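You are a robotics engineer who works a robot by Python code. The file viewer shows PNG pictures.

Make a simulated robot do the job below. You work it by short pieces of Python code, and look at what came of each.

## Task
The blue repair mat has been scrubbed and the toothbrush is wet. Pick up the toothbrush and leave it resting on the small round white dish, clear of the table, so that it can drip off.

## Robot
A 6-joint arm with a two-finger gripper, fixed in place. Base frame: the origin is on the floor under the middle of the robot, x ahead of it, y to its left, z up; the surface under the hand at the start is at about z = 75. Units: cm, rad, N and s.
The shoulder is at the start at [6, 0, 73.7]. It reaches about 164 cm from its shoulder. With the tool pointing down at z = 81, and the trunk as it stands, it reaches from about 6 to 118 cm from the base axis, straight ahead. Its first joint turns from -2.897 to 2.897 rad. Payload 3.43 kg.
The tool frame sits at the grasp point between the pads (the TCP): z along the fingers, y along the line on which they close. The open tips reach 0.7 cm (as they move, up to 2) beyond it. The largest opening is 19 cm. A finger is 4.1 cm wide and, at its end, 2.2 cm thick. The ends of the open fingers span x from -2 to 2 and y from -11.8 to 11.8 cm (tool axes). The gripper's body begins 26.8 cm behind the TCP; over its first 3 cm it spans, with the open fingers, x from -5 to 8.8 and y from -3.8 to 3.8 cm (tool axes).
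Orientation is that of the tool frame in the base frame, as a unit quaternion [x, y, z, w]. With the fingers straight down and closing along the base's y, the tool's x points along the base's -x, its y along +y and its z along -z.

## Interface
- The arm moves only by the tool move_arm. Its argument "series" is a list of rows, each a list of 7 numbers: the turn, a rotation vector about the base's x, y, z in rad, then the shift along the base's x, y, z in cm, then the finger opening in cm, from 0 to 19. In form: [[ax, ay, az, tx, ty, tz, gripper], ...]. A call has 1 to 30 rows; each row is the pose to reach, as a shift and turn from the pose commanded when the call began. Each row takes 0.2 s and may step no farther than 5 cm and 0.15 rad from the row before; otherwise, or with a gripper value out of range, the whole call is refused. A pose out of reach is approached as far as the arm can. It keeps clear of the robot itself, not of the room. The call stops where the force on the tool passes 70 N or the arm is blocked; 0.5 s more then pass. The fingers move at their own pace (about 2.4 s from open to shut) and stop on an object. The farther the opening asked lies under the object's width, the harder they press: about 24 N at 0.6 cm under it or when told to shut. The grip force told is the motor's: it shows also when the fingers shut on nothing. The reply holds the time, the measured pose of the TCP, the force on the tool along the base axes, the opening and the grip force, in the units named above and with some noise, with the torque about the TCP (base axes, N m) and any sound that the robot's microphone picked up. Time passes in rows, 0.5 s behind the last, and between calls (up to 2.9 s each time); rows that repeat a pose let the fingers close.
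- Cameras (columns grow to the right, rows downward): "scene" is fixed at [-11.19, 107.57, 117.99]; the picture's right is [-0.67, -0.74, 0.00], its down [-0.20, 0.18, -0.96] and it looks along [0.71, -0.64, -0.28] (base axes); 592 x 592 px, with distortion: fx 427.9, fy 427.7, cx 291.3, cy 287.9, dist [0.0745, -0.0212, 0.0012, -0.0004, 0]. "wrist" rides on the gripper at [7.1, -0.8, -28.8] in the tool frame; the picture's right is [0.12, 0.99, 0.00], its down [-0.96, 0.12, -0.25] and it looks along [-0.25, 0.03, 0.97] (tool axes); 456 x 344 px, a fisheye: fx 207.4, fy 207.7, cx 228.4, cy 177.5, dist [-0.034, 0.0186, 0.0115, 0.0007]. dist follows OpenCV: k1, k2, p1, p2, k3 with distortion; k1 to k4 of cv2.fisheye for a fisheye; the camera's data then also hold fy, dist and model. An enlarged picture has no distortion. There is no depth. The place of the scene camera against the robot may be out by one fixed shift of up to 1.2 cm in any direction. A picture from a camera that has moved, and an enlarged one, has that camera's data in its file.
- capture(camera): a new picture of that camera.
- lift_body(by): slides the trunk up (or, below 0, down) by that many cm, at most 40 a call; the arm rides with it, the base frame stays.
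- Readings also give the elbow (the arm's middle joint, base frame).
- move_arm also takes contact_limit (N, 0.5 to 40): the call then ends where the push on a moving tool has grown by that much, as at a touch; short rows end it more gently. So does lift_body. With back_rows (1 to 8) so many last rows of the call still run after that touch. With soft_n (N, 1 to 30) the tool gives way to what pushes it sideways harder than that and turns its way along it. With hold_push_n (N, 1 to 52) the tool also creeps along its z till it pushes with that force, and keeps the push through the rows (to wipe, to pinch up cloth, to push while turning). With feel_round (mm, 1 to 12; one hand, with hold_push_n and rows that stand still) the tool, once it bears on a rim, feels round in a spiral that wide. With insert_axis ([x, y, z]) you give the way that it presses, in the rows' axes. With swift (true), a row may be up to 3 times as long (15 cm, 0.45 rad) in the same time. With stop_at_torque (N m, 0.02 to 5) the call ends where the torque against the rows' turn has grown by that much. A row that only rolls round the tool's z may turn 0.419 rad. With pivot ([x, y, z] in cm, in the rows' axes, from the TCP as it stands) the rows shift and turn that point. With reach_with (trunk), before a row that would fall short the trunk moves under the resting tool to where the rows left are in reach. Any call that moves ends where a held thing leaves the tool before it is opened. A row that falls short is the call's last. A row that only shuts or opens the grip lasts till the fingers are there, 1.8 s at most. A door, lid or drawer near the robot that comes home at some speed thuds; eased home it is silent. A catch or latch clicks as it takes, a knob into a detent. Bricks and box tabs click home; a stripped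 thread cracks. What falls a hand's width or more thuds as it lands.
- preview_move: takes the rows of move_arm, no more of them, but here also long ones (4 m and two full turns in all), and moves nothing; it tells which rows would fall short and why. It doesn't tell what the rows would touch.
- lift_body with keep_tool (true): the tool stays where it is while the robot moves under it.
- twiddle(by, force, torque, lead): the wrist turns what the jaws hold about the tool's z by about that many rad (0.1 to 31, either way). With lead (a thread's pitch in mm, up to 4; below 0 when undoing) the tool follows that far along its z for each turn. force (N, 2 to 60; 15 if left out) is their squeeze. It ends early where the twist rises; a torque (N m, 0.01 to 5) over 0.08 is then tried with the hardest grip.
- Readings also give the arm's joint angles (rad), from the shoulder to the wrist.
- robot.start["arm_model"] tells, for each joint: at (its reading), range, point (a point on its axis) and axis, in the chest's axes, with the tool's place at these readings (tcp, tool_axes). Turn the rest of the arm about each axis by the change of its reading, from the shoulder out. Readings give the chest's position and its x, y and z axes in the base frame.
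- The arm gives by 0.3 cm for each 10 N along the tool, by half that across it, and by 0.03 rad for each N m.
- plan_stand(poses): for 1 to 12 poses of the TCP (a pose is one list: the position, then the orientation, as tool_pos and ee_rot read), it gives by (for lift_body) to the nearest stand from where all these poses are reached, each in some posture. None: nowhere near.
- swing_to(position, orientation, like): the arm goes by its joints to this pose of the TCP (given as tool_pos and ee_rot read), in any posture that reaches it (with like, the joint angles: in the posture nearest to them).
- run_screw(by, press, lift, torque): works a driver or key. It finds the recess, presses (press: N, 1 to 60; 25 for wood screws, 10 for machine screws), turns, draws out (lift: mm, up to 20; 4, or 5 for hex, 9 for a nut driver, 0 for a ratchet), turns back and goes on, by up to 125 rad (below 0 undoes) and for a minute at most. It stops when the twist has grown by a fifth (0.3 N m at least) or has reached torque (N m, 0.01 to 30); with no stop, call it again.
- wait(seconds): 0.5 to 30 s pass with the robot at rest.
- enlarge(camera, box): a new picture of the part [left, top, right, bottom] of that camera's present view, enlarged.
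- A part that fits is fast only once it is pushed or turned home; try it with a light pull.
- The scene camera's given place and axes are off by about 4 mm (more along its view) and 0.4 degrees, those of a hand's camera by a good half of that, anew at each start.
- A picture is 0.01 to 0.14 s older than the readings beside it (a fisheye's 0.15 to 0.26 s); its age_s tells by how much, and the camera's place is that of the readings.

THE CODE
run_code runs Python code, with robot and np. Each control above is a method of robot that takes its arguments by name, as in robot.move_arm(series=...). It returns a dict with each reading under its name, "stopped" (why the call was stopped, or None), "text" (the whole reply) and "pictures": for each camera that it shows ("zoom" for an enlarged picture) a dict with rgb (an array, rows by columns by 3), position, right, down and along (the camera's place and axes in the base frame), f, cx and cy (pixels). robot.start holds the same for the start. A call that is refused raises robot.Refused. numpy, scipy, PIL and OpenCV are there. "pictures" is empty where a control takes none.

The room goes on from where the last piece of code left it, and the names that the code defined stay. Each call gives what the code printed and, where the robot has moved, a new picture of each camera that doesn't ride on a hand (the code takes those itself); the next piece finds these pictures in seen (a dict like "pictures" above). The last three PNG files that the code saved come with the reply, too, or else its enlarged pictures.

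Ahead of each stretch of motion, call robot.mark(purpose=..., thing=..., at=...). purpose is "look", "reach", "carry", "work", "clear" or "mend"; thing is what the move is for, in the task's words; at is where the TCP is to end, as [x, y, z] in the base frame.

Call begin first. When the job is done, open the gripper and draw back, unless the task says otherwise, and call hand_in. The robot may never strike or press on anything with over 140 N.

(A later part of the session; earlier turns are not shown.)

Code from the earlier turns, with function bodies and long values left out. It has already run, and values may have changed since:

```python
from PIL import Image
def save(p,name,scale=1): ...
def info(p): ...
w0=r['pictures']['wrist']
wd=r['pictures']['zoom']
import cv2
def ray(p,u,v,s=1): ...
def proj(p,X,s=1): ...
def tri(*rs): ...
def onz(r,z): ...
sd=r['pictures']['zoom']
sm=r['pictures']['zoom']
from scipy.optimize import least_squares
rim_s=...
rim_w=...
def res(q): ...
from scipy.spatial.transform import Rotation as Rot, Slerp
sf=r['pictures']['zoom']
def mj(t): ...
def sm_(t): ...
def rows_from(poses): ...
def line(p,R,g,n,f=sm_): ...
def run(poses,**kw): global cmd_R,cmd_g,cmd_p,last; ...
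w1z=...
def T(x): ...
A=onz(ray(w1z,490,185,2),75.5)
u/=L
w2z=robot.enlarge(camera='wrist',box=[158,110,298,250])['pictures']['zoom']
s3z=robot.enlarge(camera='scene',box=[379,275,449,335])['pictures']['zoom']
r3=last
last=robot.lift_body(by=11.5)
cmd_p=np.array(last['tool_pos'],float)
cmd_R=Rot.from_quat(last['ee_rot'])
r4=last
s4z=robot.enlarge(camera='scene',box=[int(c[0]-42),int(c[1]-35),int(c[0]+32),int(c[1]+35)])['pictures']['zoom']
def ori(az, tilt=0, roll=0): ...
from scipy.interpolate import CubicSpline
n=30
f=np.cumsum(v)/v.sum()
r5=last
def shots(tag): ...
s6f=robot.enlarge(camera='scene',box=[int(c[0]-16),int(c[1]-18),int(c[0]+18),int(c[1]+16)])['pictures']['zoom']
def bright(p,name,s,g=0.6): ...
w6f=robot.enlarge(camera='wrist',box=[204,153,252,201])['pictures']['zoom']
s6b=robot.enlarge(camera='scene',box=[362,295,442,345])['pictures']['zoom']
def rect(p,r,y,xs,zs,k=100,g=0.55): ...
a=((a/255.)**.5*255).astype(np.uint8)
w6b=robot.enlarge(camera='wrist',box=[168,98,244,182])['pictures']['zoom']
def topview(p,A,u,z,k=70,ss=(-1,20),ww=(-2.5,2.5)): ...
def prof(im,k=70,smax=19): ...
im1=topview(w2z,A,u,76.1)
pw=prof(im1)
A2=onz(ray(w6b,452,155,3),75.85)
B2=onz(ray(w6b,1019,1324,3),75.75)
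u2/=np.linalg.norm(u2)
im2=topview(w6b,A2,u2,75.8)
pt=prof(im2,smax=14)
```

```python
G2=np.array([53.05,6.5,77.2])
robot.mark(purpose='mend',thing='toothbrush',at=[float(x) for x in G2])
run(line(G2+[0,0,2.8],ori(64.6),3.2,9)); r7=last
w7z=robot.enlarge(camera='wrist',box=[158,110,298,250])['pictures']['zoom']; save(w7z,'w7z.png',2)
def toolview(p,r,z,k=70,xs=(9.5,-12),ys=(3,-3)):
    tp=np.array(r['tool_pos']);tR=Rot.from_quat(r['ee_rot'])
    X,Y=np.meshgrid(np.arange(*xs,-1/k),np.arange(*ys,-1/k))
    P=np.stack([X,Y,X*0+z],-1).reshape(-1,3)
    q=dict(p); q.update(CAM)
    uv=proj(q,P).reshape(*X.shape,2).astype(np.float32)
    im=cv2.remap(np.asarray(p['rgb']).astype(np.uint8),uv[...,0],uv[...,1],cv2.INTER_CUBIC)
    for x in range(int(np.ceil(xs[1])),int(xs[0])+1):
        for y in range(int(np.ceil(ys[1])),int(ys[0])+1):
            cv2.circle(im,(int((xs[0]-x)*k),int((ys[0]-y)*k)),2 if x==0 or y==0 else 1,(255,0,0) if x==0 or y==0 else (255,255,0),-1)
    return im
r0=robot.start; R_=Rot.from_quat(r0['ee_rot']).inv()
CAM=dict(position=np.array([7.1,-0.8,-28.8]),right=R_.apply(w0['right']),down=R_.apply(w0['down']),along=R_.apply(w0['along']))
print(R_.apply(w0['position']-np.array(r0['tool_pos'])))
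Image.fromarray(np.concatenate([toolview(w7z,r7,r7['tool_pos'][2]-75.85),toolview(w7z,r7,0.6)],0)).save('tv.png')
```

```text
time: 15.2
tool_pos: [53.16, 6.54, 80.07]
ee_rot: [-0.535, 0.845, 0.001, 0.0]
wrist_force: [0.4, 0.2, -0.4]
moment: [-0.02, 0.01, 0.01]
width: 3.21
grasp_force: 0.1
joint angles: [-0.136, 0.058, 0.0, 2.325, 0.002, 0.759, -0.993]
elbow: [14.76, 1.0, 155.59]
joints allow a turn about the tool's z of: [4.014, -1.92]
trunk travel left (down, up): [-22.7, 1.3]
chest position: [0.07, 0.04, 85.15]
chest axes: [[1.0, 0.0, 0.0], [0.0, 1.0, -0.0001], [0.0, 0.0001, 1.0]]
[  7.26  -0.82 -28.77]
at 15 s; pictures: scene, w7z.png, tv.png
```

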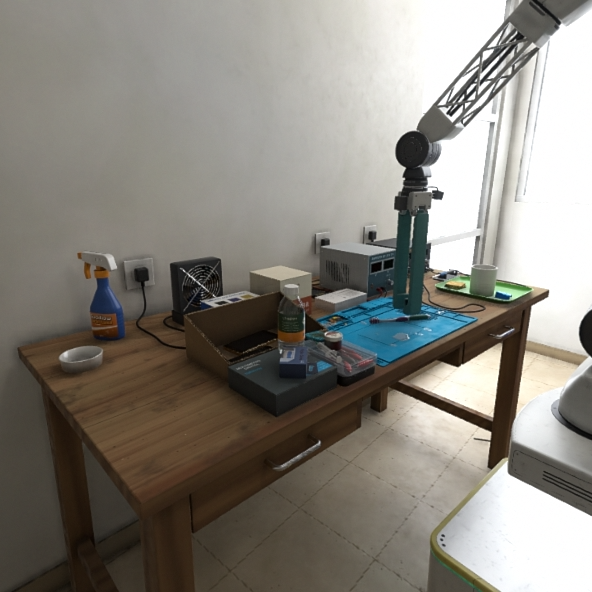

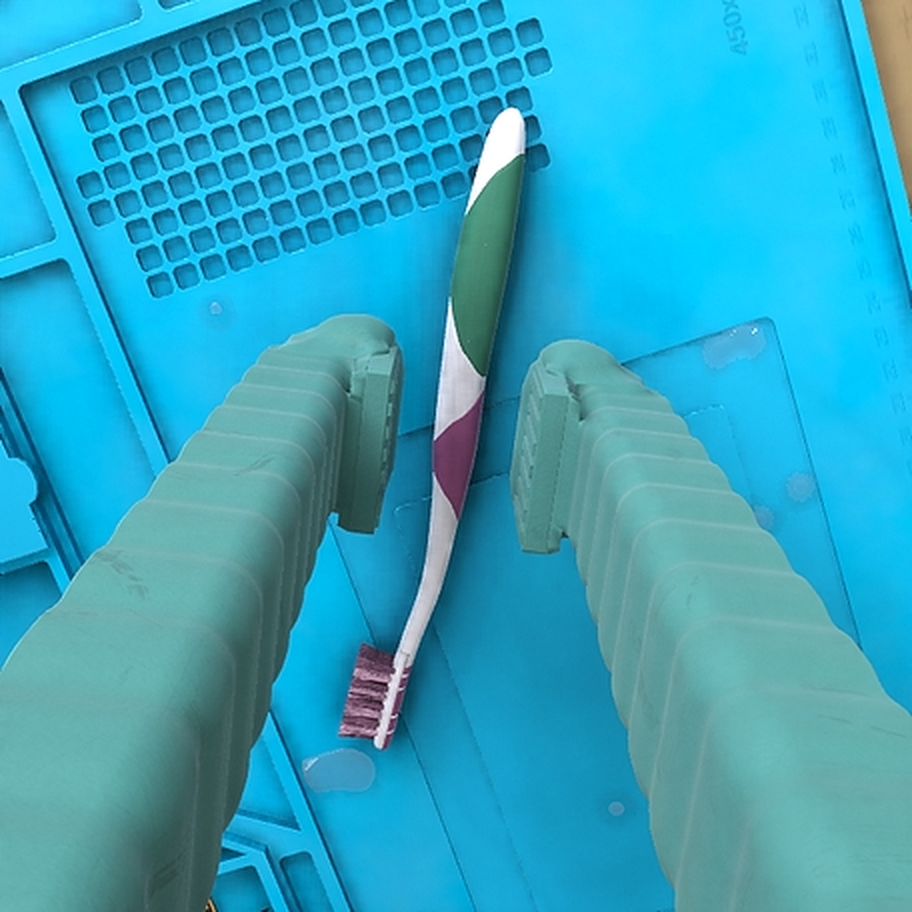

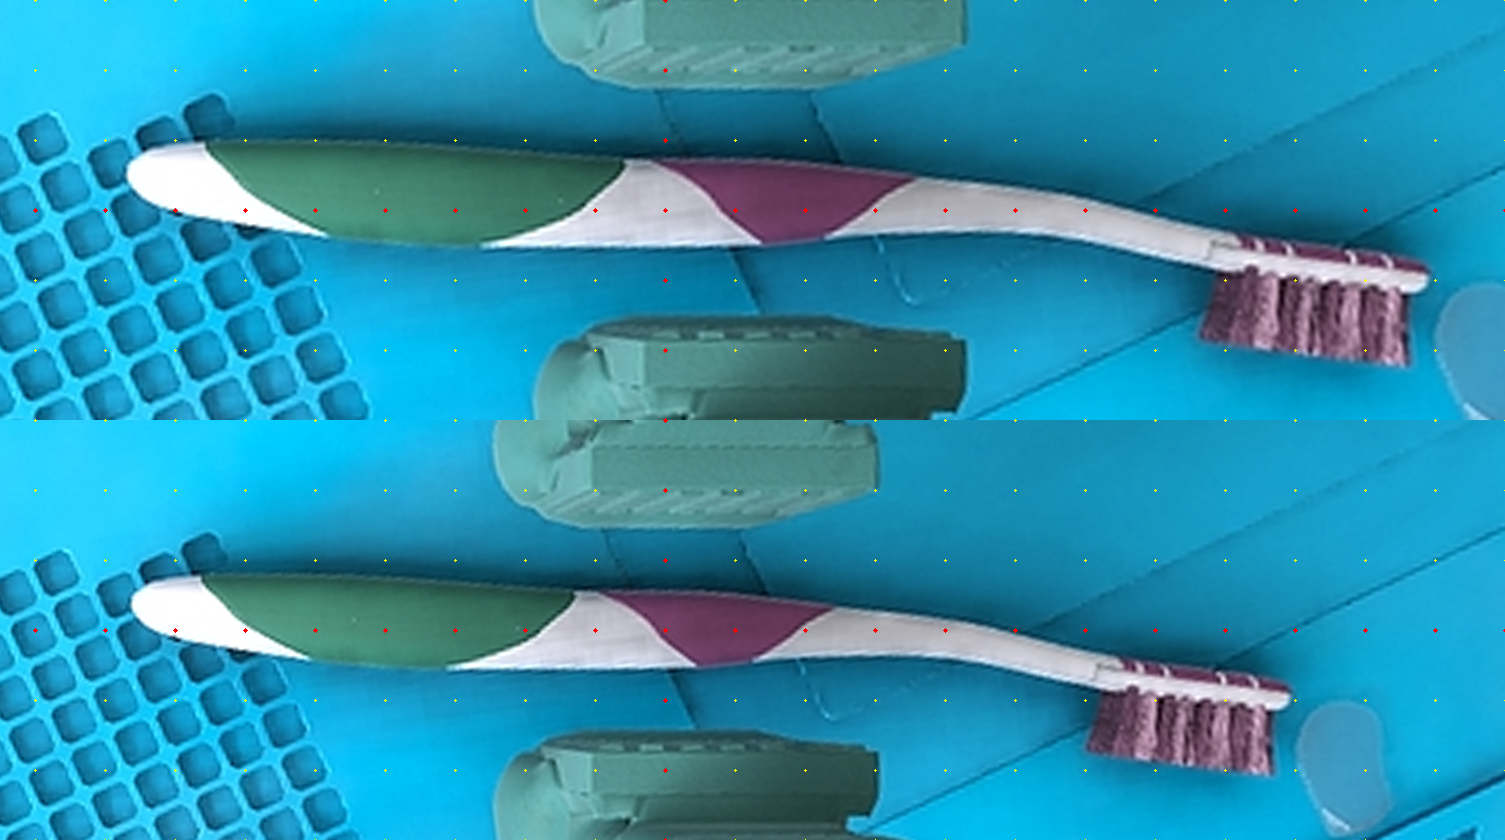

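```python
tgt=cmd_p+cmd_R.apply([0.1,0.08,0]); tgt[2]=76.95
robot.mark(purpose='mend',thing='toothbrush',at=[float(x) for x in tgt])
zs=[79.5,79.0,78.5,78.1,77.8,77.6,77.48,77.38,77.28,77.18,77.08,76.98]
ps=[(np.r_[cmd_p[:2]+(tgt-cmd_p)[:2]*min(1,(i+1)/3),z],cmd_R,2.4) for i,z in enumerate(zs)]
run(ps,contact_limit=4); r8=last
w8z=robot.enlarge(camera='wrist',box=[158,110,298,250])['pictures']['zoom']
Image.fromarray(toolview(w8z,r8,1.3)).save('tv.png')
s8z=robot.enlarge(camera='scene',box=[366,285,436,335])['pictures']['zoom']; bright(s8z,'s8z.png',2,0.7)
```

```text
time: 17.9
tool_pos: [52.84, 6.58, 77.24]
ee_rot: [-0.535, 0.845, 0.0, 0.001]
wrist_force: [-0.6, 0.0, 1.3]
moment: [-0.03, 0.02, 0.03]
width: 2.38
grasp_force: 0.0
joint angles: [-0.138, 0.089, 0.0, 2.361, 0.002, 0.691, -0.993]
elbow: [16.83, 1.49, 155.23]
joints allow a turn about the tool's z of: [4.014, -1.92]
trunk travel left (down, up): [-22.7, 1.3]
chest position: [0.07, 0.04, 85.15]
chest axes: [[1.0, 0.0, 0.0], [0.0, 1.0, -0.0001], [0.0, 0.0001, 1.0]]
stopped in row 11: the force on the tool changed by as much as was asked; the commanded pose now lies on the row's line, as far along as the tool got
at 18 s; pictures: scene, tv.png, s8z.png
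```

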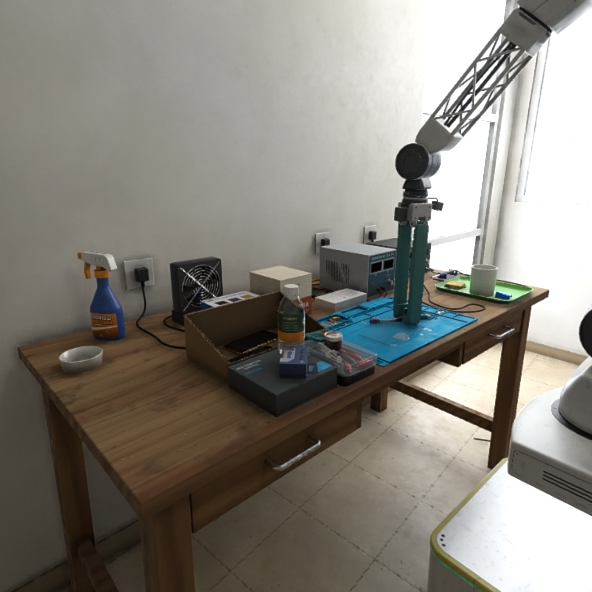

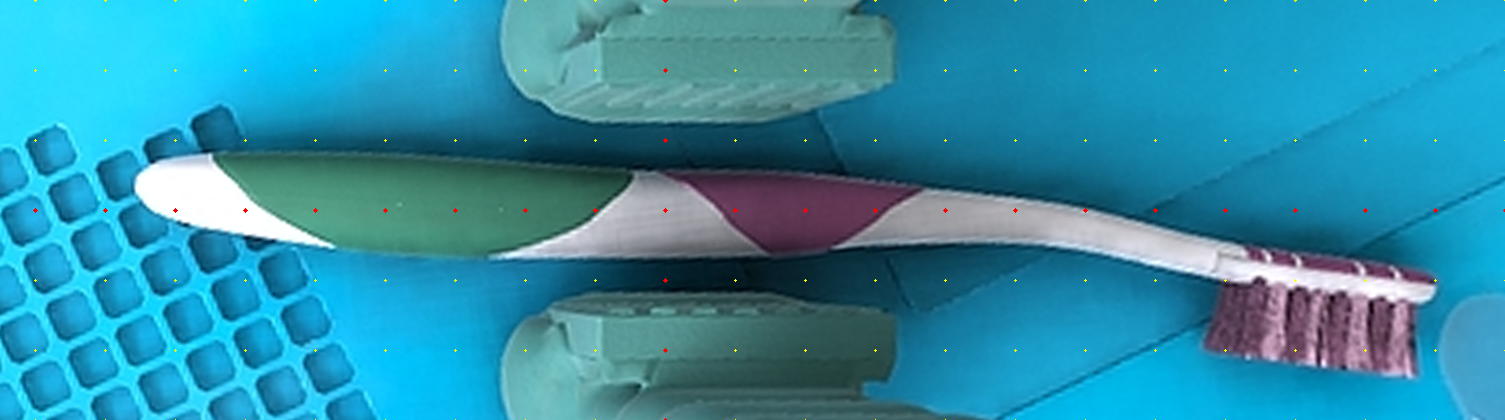

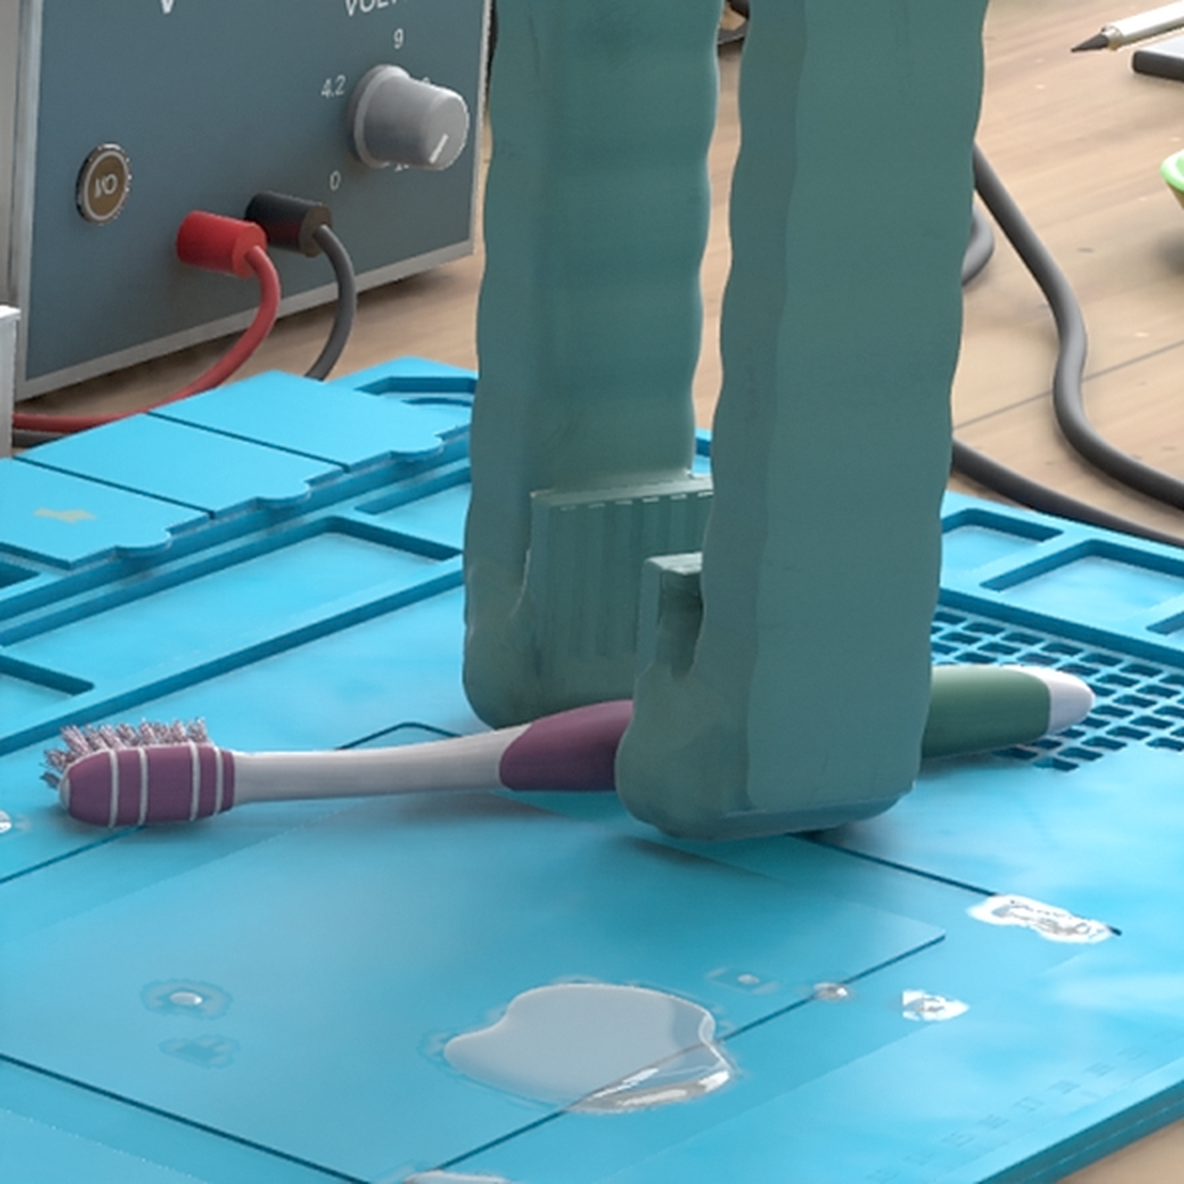

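```python
robot.mark(purpose='mend',thing='toothbrush',at=[float(x) for x in cmd_p])
run([(cmd_p.copy(),cmd_R,0.97)]); r9=last
w9z=robot.enlarge(camera='wrist',box=[158,110,298,250])['pictures']['zoom']
w9f=robot.enlarge(camera='wrist',box=[198,147,258,207])['pictures']['zoom']; bright(w9f,'w9f.png',2,0.7)
Image.fromarray(toolview(w9z,r9,1.3)).save('tv.png')
s9z=robot.enlarge(camera='scene',box=[366,285,436,335])['pictures']['zoom']; bright(s9z,'s9z.png',2,0.7)
```

```text
time: 19.0
tool_pos: [52.9, 6.46, 77.34]
ee_rot: [-0.535, 0.845, 0.001, 0.0]
wrist_force: [-0.6, -1.1, 0.5]
mean force: [0.09, -0.12, 0.38]
moment: [-0.01, 0.01, -0.02]
width: 1.17
grasp_force: 9.9
joint angles: [-0.136, 0.089, 0.0, 2.361, 0.002, 0.691, -0.993]
elbow: [16.95, 1.25, 155.38]
joints allow a turn about the tool's z of: [4.014, -1.92]
trunk travel left (down, up): [-22.7, 1.3]
chest position: [0.07, 0.04, 85.15]
chest axes: [[1.0, 0.0, 0.0], [0.0, 1.0, -0.0001], [0.0, 0.0001, 1.0]]
at 19 s; pictures: scene, w9f.png, tv.png, s9z.png
```

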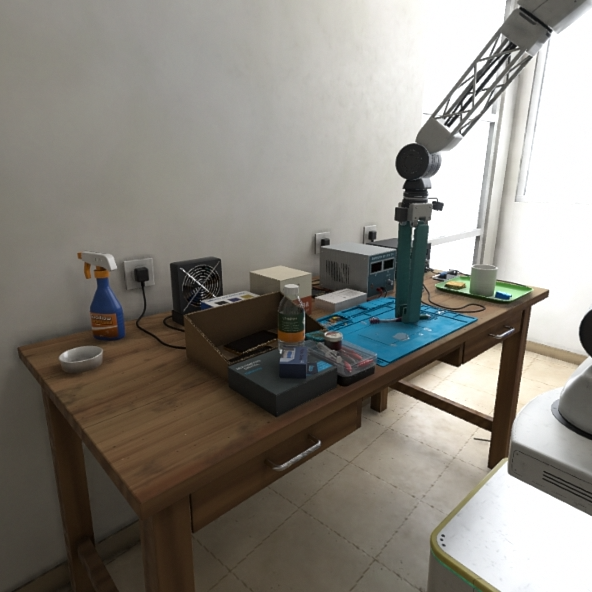

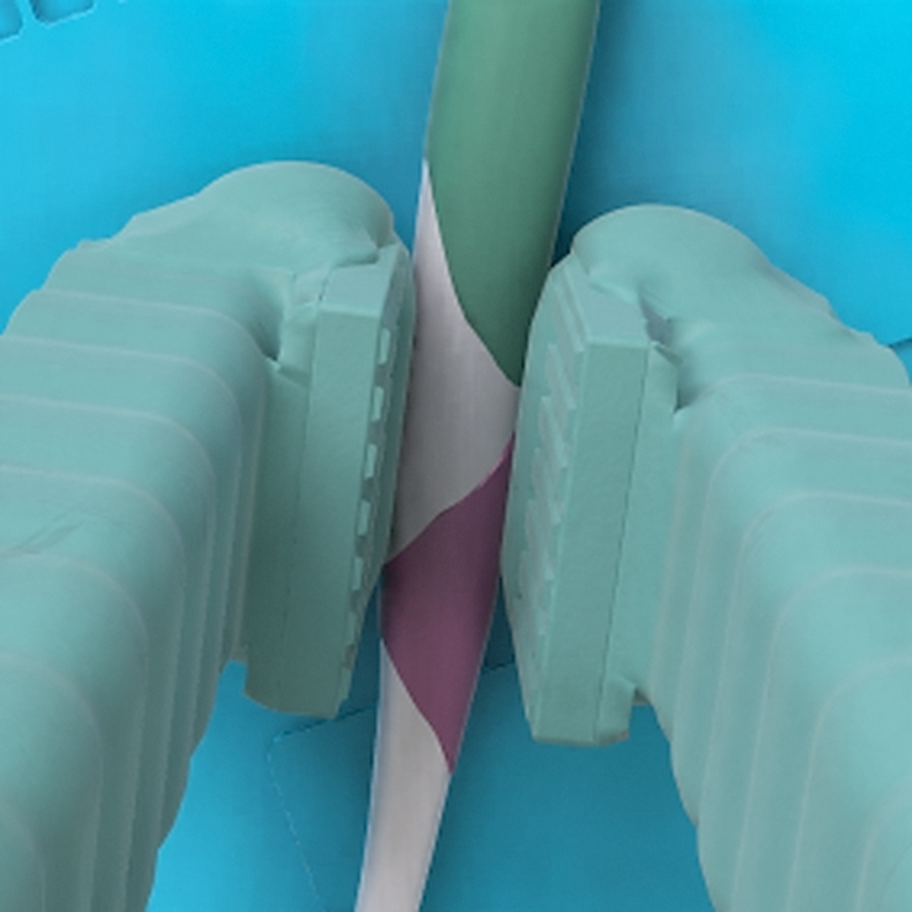

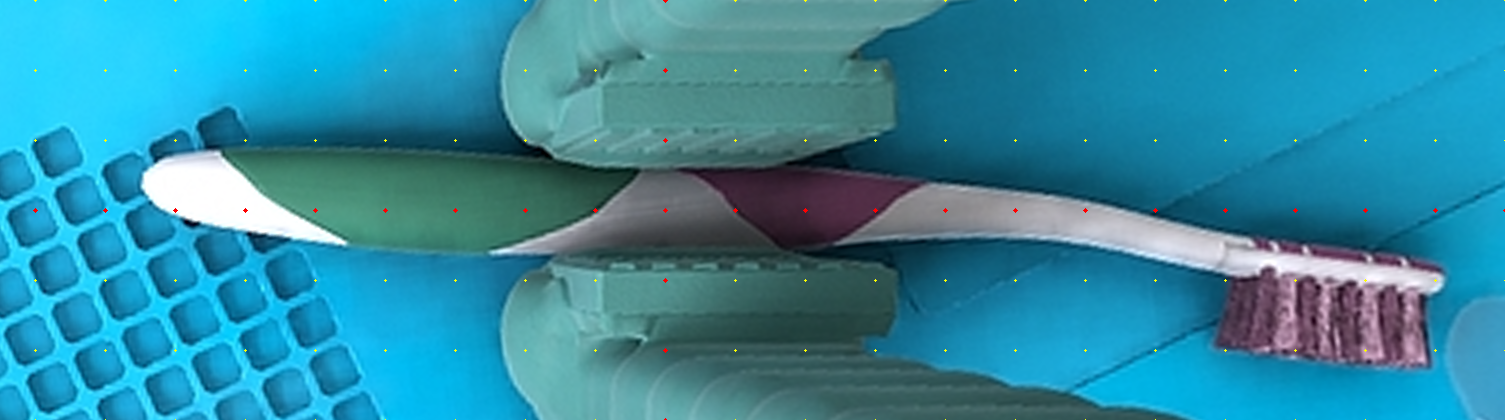

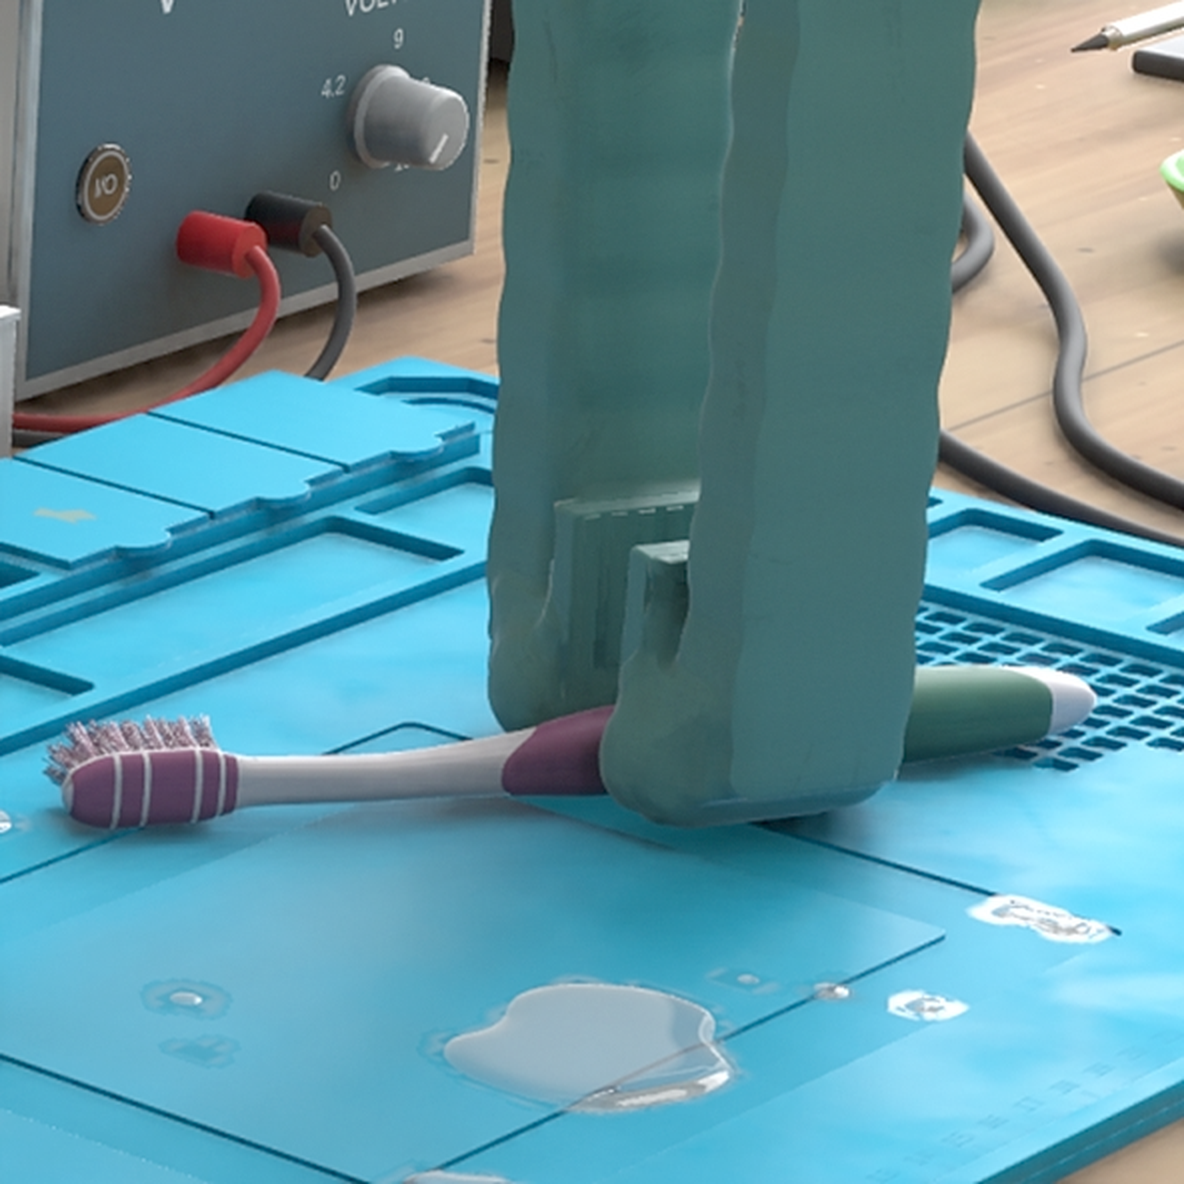

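```python
tgt=cmd_p+[0,0,3.5]
robot.mark(purpose='carry',thing='toothbrush',at=[float(x) for x in tgt])
run(line(tgt,cmd_R,0.97,5)); r10=last
w10z=robot.enlarge(camera='wrist',box=[158,110,298,250])['pictures']['zoom']
w10f=robot.enlarge(camera='wrist',box=[198,147,258,207])['pictures']['zoom']; bright(w10f,'w10f.png',2,0.7)
Image.fromarray(np.concatenate([toolview(w9z,r9,1.3),toolview(w10z,r10,1.3)],0)).save('tv.png')
s10z=robot.enlarge(camera='scene',box=[366,285,436,335])['pictures']['zoom']
Image.fromarray(np.concatenate([rect(s9z,r9,0,(-11.5,9),(-3,3.5),60),rect(s10z,r10,0,(-11.5,9),(-3,3.5),60)],0)).save('r1.png')
```

```text
time: 20.5
tool_pos: [52.92, 6.46, 80.7]
ee_rot: [-0.535, 0.845, 0.0, 0.001]
wrist_force: [0.7, -0.2, -0.3]
moment: [0.01, 0.01, -0.01]
width: 1.17
grasp_force: 9.9
joint angles: [-0.136, 0.049, 0.0, 2.32, 0.0, 0.773, -0.993]
elbow: [14.12, 1.04, 155.59]
joints allow a turn about the tool's z of: [4.014, -1.92]
trunk travel left (down, up): [-22.7, 1.3]
chest position: [0.07, 0.04, 85.15]
chest axes: [[1.0, 0.0, 0.0], [0.0, 1.0, -0.0001], [0.0, 0.0001, 1.0]]
at 20 s; pictures: scene, w10f.png, tv.png, r1.png
```

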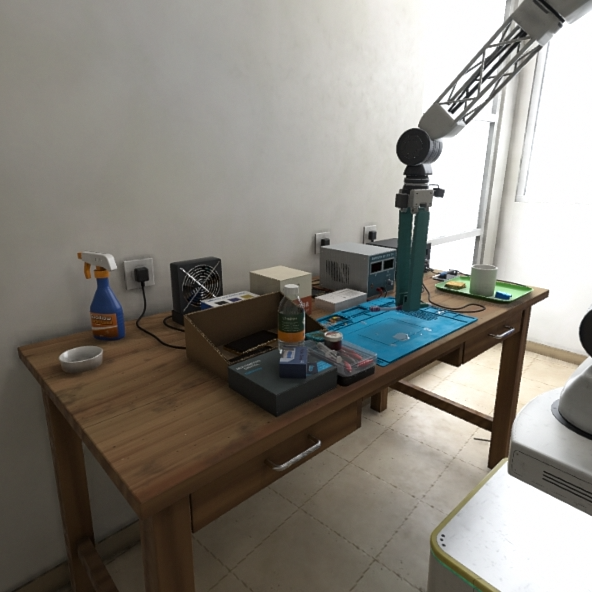

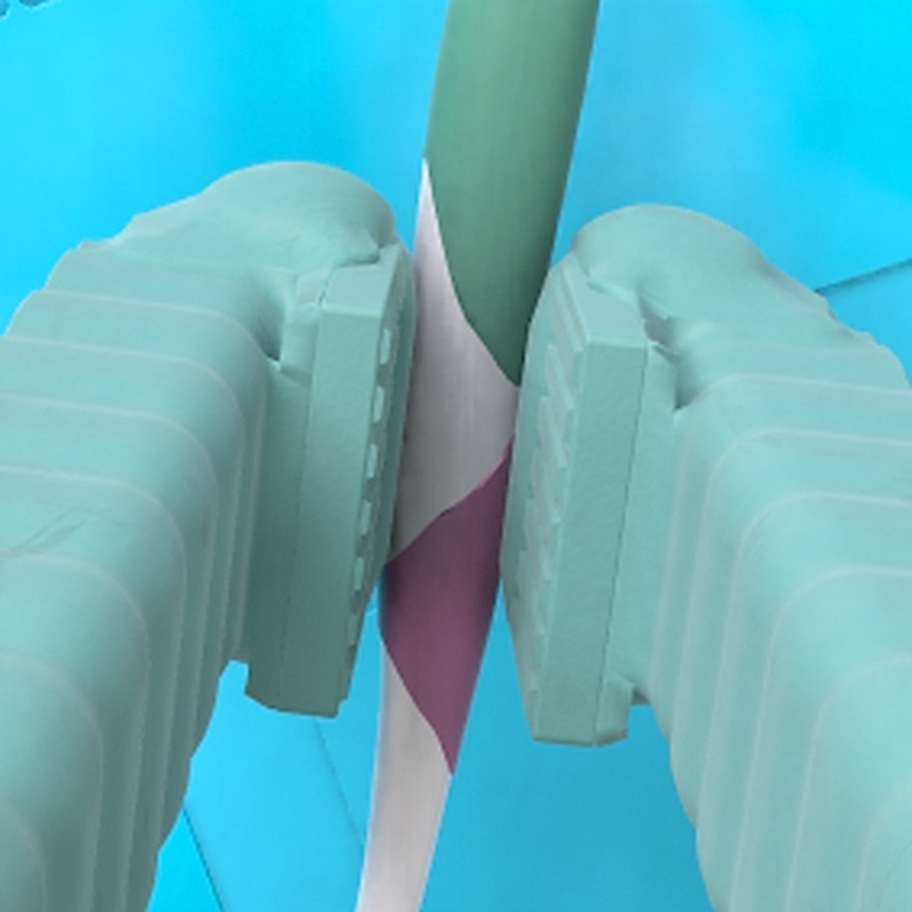

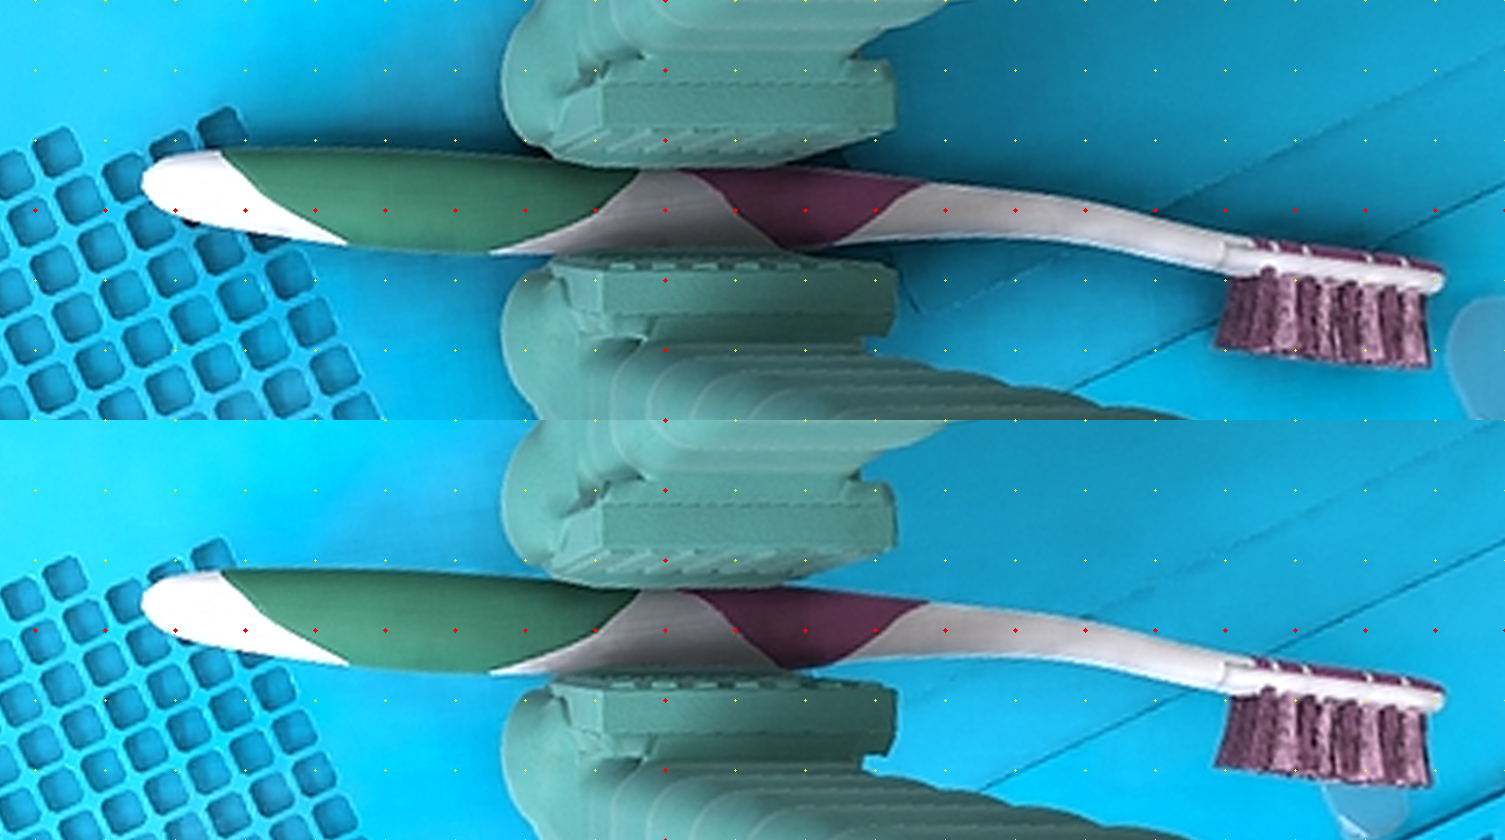

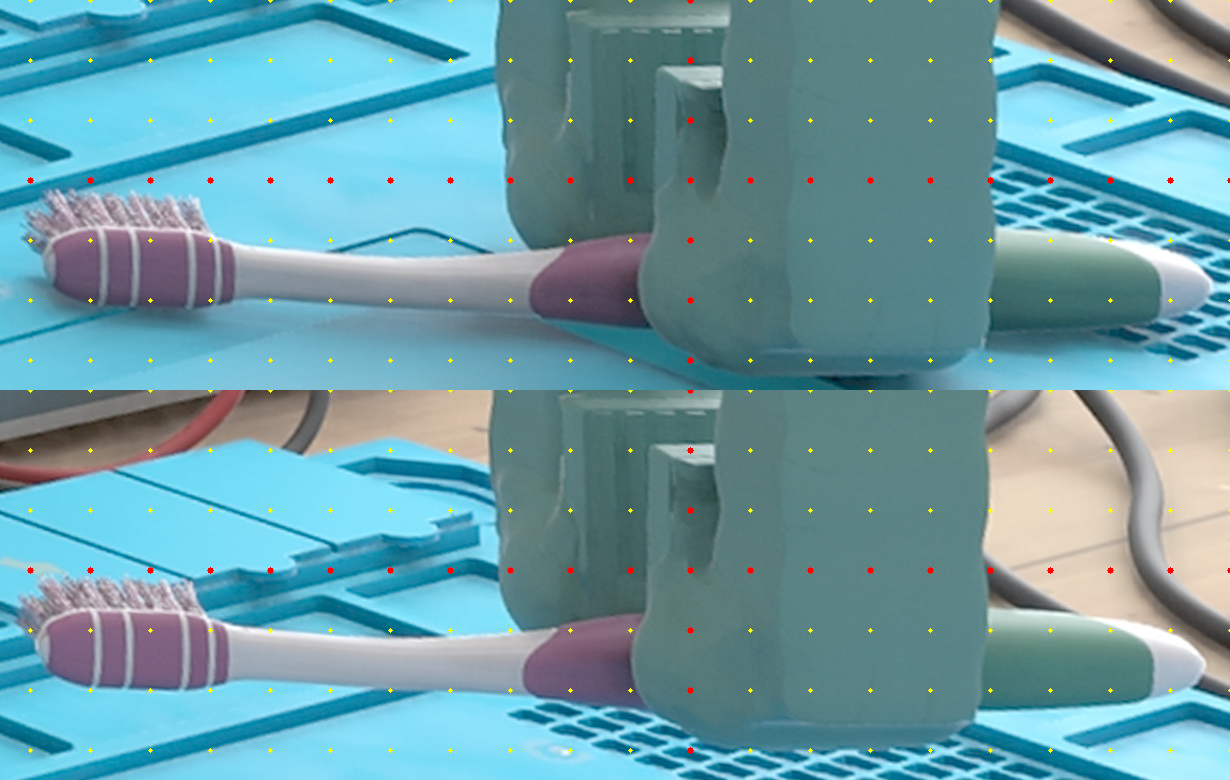

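```python
def edge_x(p,row,x0,x1,ch):
    a=np.asarray(p['rgb']).astype(float)[row-1:row+2,x0:x1].mean(0)
    c=(a[:,0]-a[:,1])/(a.sum(1)+1)
    lo,hi=c[:3].mean(),c[-3:].mean()
    return x0+np.clip((hi-c)/(hi-lo),-.2,1.2).sum()
for row,x0,x1 in ((120,213,227),(140,218,232),(160,226,240),(175,237,251),(340,197,211),(360,210,222)):
    print(row,round(edge_x(w9f,row,x0,x1,0),2),round(edge_x(w10f,row,x0,x1,0),2))
print('px/cm',w9f['f']/30.5)
print('cream',*tri(ray(w0,391,326,2),ray(sm,497,400,2)))
Hd=np.array([86.6,83.4,84.0])
wp=np.array([cmd_p,[56,14.5,88.5],[61.5,28,93.3],[67.5,43,94.5],[77,67,92.7],[84.3,80,87.8],Hd])
d=np.r_[0,np.cumsum(np.linalg.norm(np.diff(wp,axis=0),axis=1))]; cs=CubicSpline(d/d[-1],wp,bc_type='natural')
AZ=-88
ps=[(cs(t),ori(64.6+(AZ-64.6)*t,2*t,10*t),0.97) for t in f]
print(max(np.linalg.norm(ps[i+1][0]-ps[i][0]) for i in range(n-1)),max((ps[i+1][1]*ps[i][1].inv()).magnitude() for i in range(n-1)))
for p,R,g in ps[::2]+ps[-1:]: print(p,p+R.apply([-11.2,-1,2.4]),p+R.apply([7.5,0,2.4]))
print(robot.preview_move(series=rows_from(ps))['text'])
```

```text
120 221.09 221.02
140 225.92 225.92
160 233.63 233.6
175 244.47 244.83
340 201.06 201.23
360 214.4 214.31
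px/cm 50.80983606557377
cream [74.2  34.37 87.78] [array([0.01, 0.01, 0.  ]), array([-0.01, -0.01, -0.  ])]
4.043323080547869 0.11626917102283622
[52.86  6.63 80.8 ] [58.59 16.31 78.4 ] [49.63 -0.14 78.4 ]
[53.4   7.98 82.35] [59.7  17.29 79.93] [49.74  1.43 79.95]
[54.94 11.85 86.37] [62.7  19.97 83.92] [50.2   6.02 83.99]
[57.37 17.88 90.42] [66.75 24.05 87.92] [51.41 13.31 88.06]
[60.23 24.9  92.7 ] [70.75 28.78 90.16] [53.36 21.85 90.37]
[63.21 32.18 93.89] [74.33 33.58 91.29] [55.81 30.82 91.58]
[66.13 39.44 94.42] [77.26 38.29 91.78] [58.6  39.85 92.14]
[68.89 46.72 94.49] [79.46 43.08 91.8 ] [61.66 48.88 92.24]
[71.58 54.02 94.19] [81.04 48.09 91.46] [65.05 57.83 91.96]
[74.45 61.31 93.51] [82.32 53.4  90.73] [68.99 66.54 91.31]
[77.75 68.53 92.44] [83.62 59.05 89.62] [73.66 74.9  90.27]
[81.45 75.35 90.61] [85.03 64.81 87.75] [78.95 82.5  88.46]
[84.45 80.23 87.59] [85.96 69.21 84.69] [83.41 87.75 85.47]
[86.07 82.64 84.95] [86.32 71.52 82.03] [85.92 90.22 82.85]
[86.58 83.37 84.03] [86.42 72.26 81.11] [86.72 90.96 81.93]
[86.6 83.4 84. ] [86.42 72.28 81.07] [86.75 90.99 81.9 ]
every row is in reach
at 20 s; pictures: scene
```

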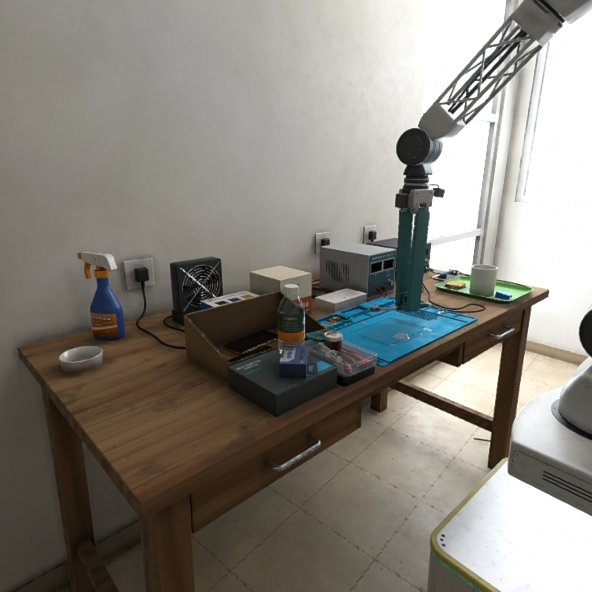

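```python
wp=np.array([cmd_p,[56,14.5,89.2],[61.3,28,94.8],[67.5,43,96],[77,67,93.3],[84.3,80,87.9],Hd])
d=np.r_[0,np.cumsum(np.linalg.norm(np.diff(wp,axis=0),axis=1))]; cs=CubicSpline(d/d[-1],wp,bc_type='natural')
ps=[(cs(t),ori(64.6+(AZ-64.6)*t,2*t,10*t),0.97) for t in f]
robot.mark(purpose='carry',thing='toothbrush',at=[86.6,83.4,79.5])
run(ps); r11=last
s11z,w11z=shots('11')
Image.fromarray(np.concatenate([toolview(w10z,r10,1.3),toolview(w11z,r11,1.3)],0)).save('tv.png')
```

```text
time: 26.8
tool_pos: [86.7, 83.42, 84.08]
ee_rot: [0.694, 0.715, 0.076, 0.047]
wrist_force: [-0.2, 0.3, -0.9]
moment: [0.03, 0.01, 0.01]
width: 1.17
grasp_force: 9.7
joint angles: [-0.836, 0.897, 0.0, 0.777, -0.101, 1.319, 2.396]
elbow: [45.12, 43.11, 125.8]
joints allow a turn about the tool's z of: [0.524, -5.411]
trunk travel left (down, up): [-22.7, 1.3]
chest position: [0.08, 0.07, 85.15]
chest axes: [[1.0, 0.0, -0.0001], [0.0, 1.0, -0.0005], [0.0001, 0.0005, 1.0]]
at 27 s; pictures: scene, s11.png, w11z.png, tv.png
```

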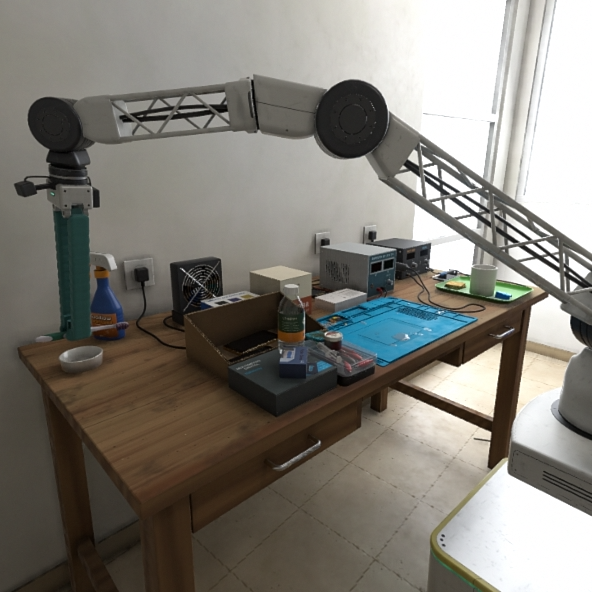

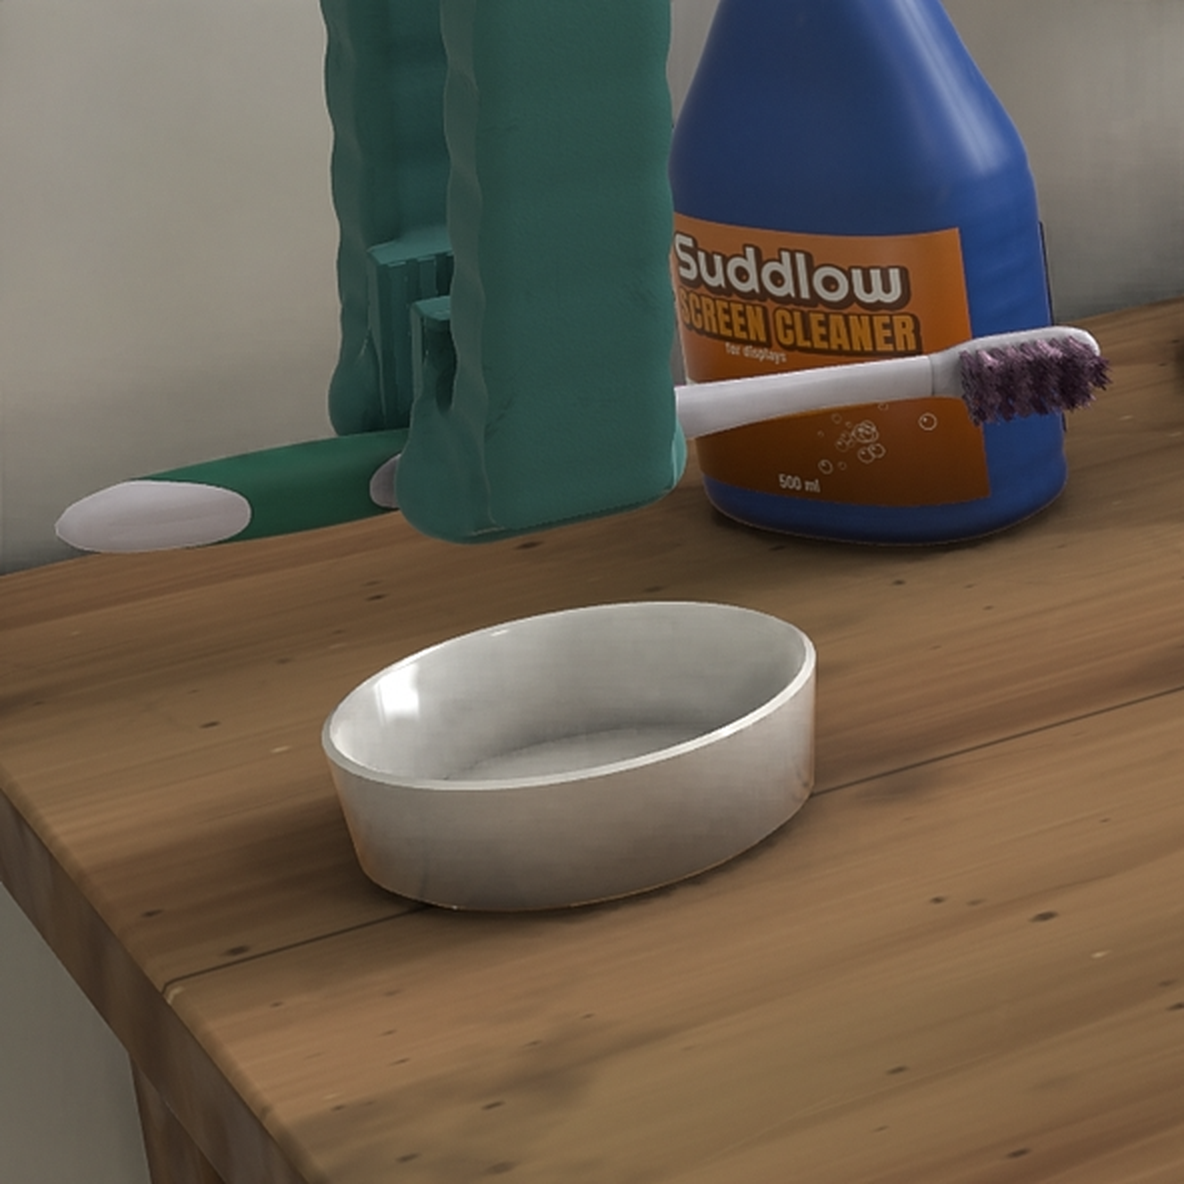

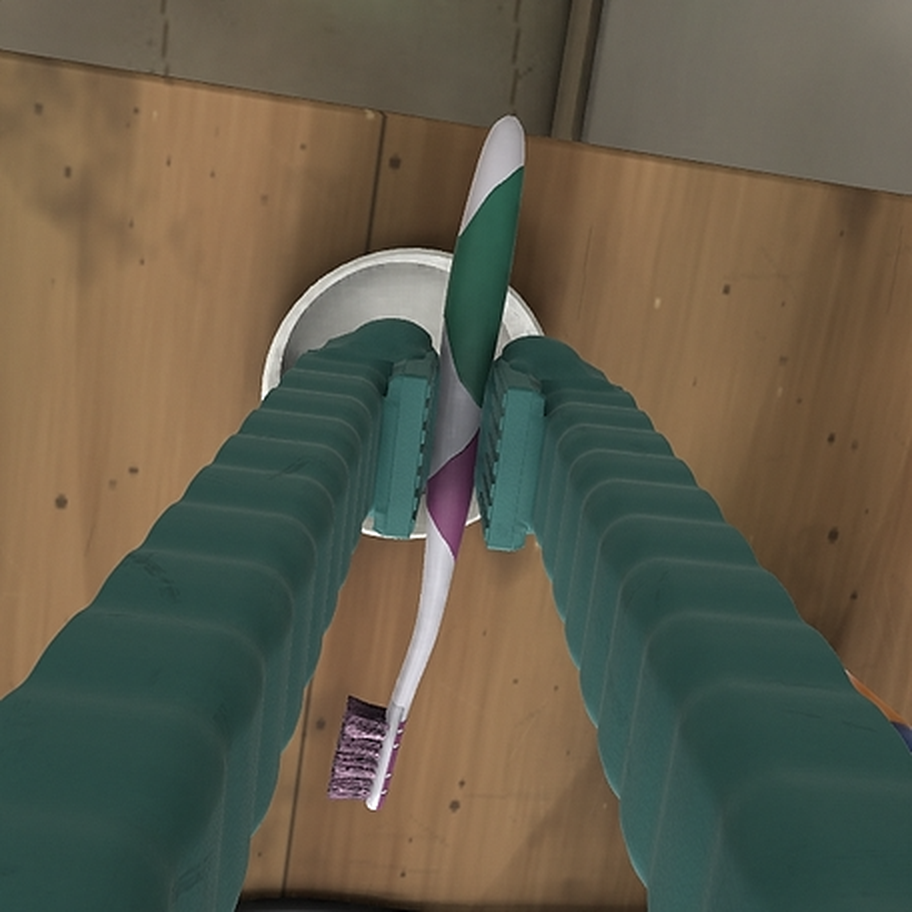

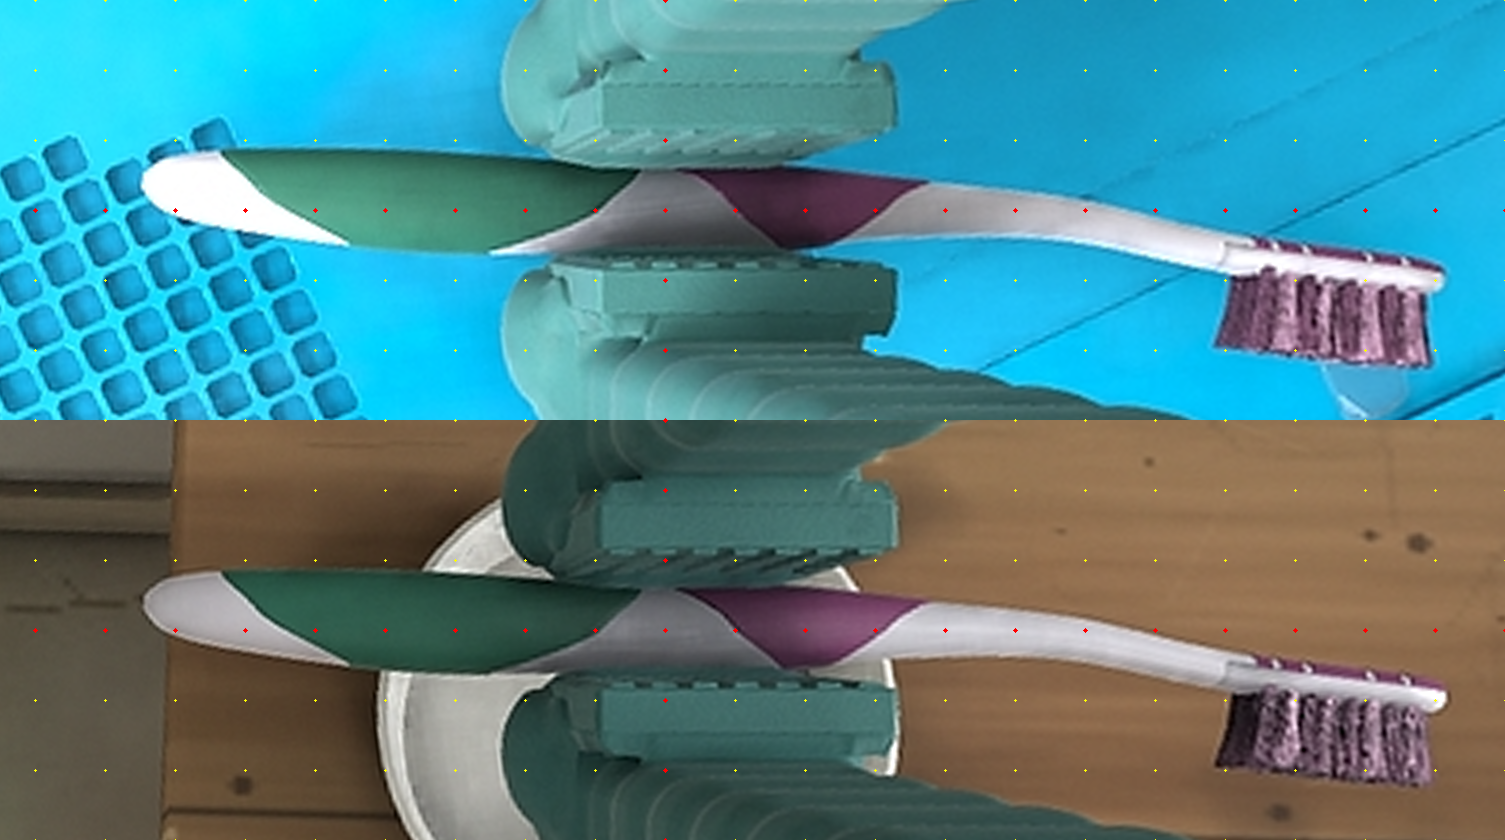

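```python
rim11=[(261,395),(264,365),(275,333),(295,301),(325,273),(360,255),(400,248),(430,249),(452,254),(510,287),(528,307),(544,334),(363,533),(420,538),(470,526)]
def fitrim(p,pts,z,s=2):
    P=np.array([onz(ray(p,*uv,s),z) for uv in pts])
    q=least_squares(lambda q:np.hypot(P[:,0]-q[0],P[:,1]-q[1])-q[2],[85,85,5]); return q.x,q.fun.std()
for z in (76.8,77.2,77.6,78): print(z,*fitrim(w11z,rim11,z),'|',*fitrim(wd,rim_w,z)[:1],*fitrim(sd,rim_s,z)[:1])
tp=np.array(r11['tool_pos']);tR=Rot.from_quat(r11['ee_rot'])
print('tail',T([7.5,.35,1.45]),tri(ray(w11z,511,115,2),ray(s11z,55,527,2)))
print('head',T([-11.15,-.9,1.45]),tri(ray(w11z,371,810,2),ray(s11z,1101,356,2)))
print('pale',tri(ray(w11z,657,303,2),ray(sd,75,548,2)),tri(ray(w11z,657,303,2),ray(wd,369,610,2)))
print('dark',tri(ray(w11z,395,162,2),ray(sd,8,902,2)),tri(ray(w11z,395,162,2),ray(wd,543,452,2)))
print('supports',T([3.7,.13,1.45]),T([-4.9,0,1.48]),T([-.5,0,1.45]))
print(tR.inv().apply(w11z['position']-tp))
```

```text
76.8 [86.6  82.69  4.43] 0.02575362211212102 | [87.01 83.61  4.38] [87.13 82.29  4.37]
77.2 [86.53 82.76  4.38] 0.02546498527141249 | [86.85 83.27  4.34] [86.18 82.54  4.32]
77.6 [86.46 82.83  4.33] 0.025176348430706284 | [86.69 82.92  4.31] [85.22 82.78  4.28]
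78 [86.4  82.91  4.28] 0.024887711589997263 | [86.53 82.58  4.27] [84.27 83.03  4.24]
tail [87.05 90.98 83.  ] (array([87.05, 90.68, 82.64]), [array([-0.04, -0.18, -0.02]), array([0.04, 0.18, 0.02])])
head [86.43 72.32 82.07] (array([86.35, 71.71, 81.32]), [array([ 0.  ,  0.01, -0.  ]), array([-0.  , -0.01,  0.  ])])
pale (array([94.64, 86.08, 74.13]), [array([-0.02, -0.12,  0.  ]), array([ 0.02,  0.12, -0.  ])]) (array([94.49, 86.24, 74.86]), [array([ 0.08, -0.01,  0.03]), array([-0.08,  0.01, -0.03])])
dark (array([85.5 , 89.2 , 74.23]), [array([-0.04, -0.21, -0.01]), array([0.04, 0.21, 0.01])]) (array([86.52, 89.03, 76.25]), [array([ 1.21, -0.37,  0.15]), array([-1.21,  0.37, -0.15])])
supports [86.96 87.18 82.82] [87.12 78.59 82.44] [86.97 82.98 82.63]
[  7.09  -0.85 -28.74]
at 27 s; pictures: none, as the robot has not moved
```

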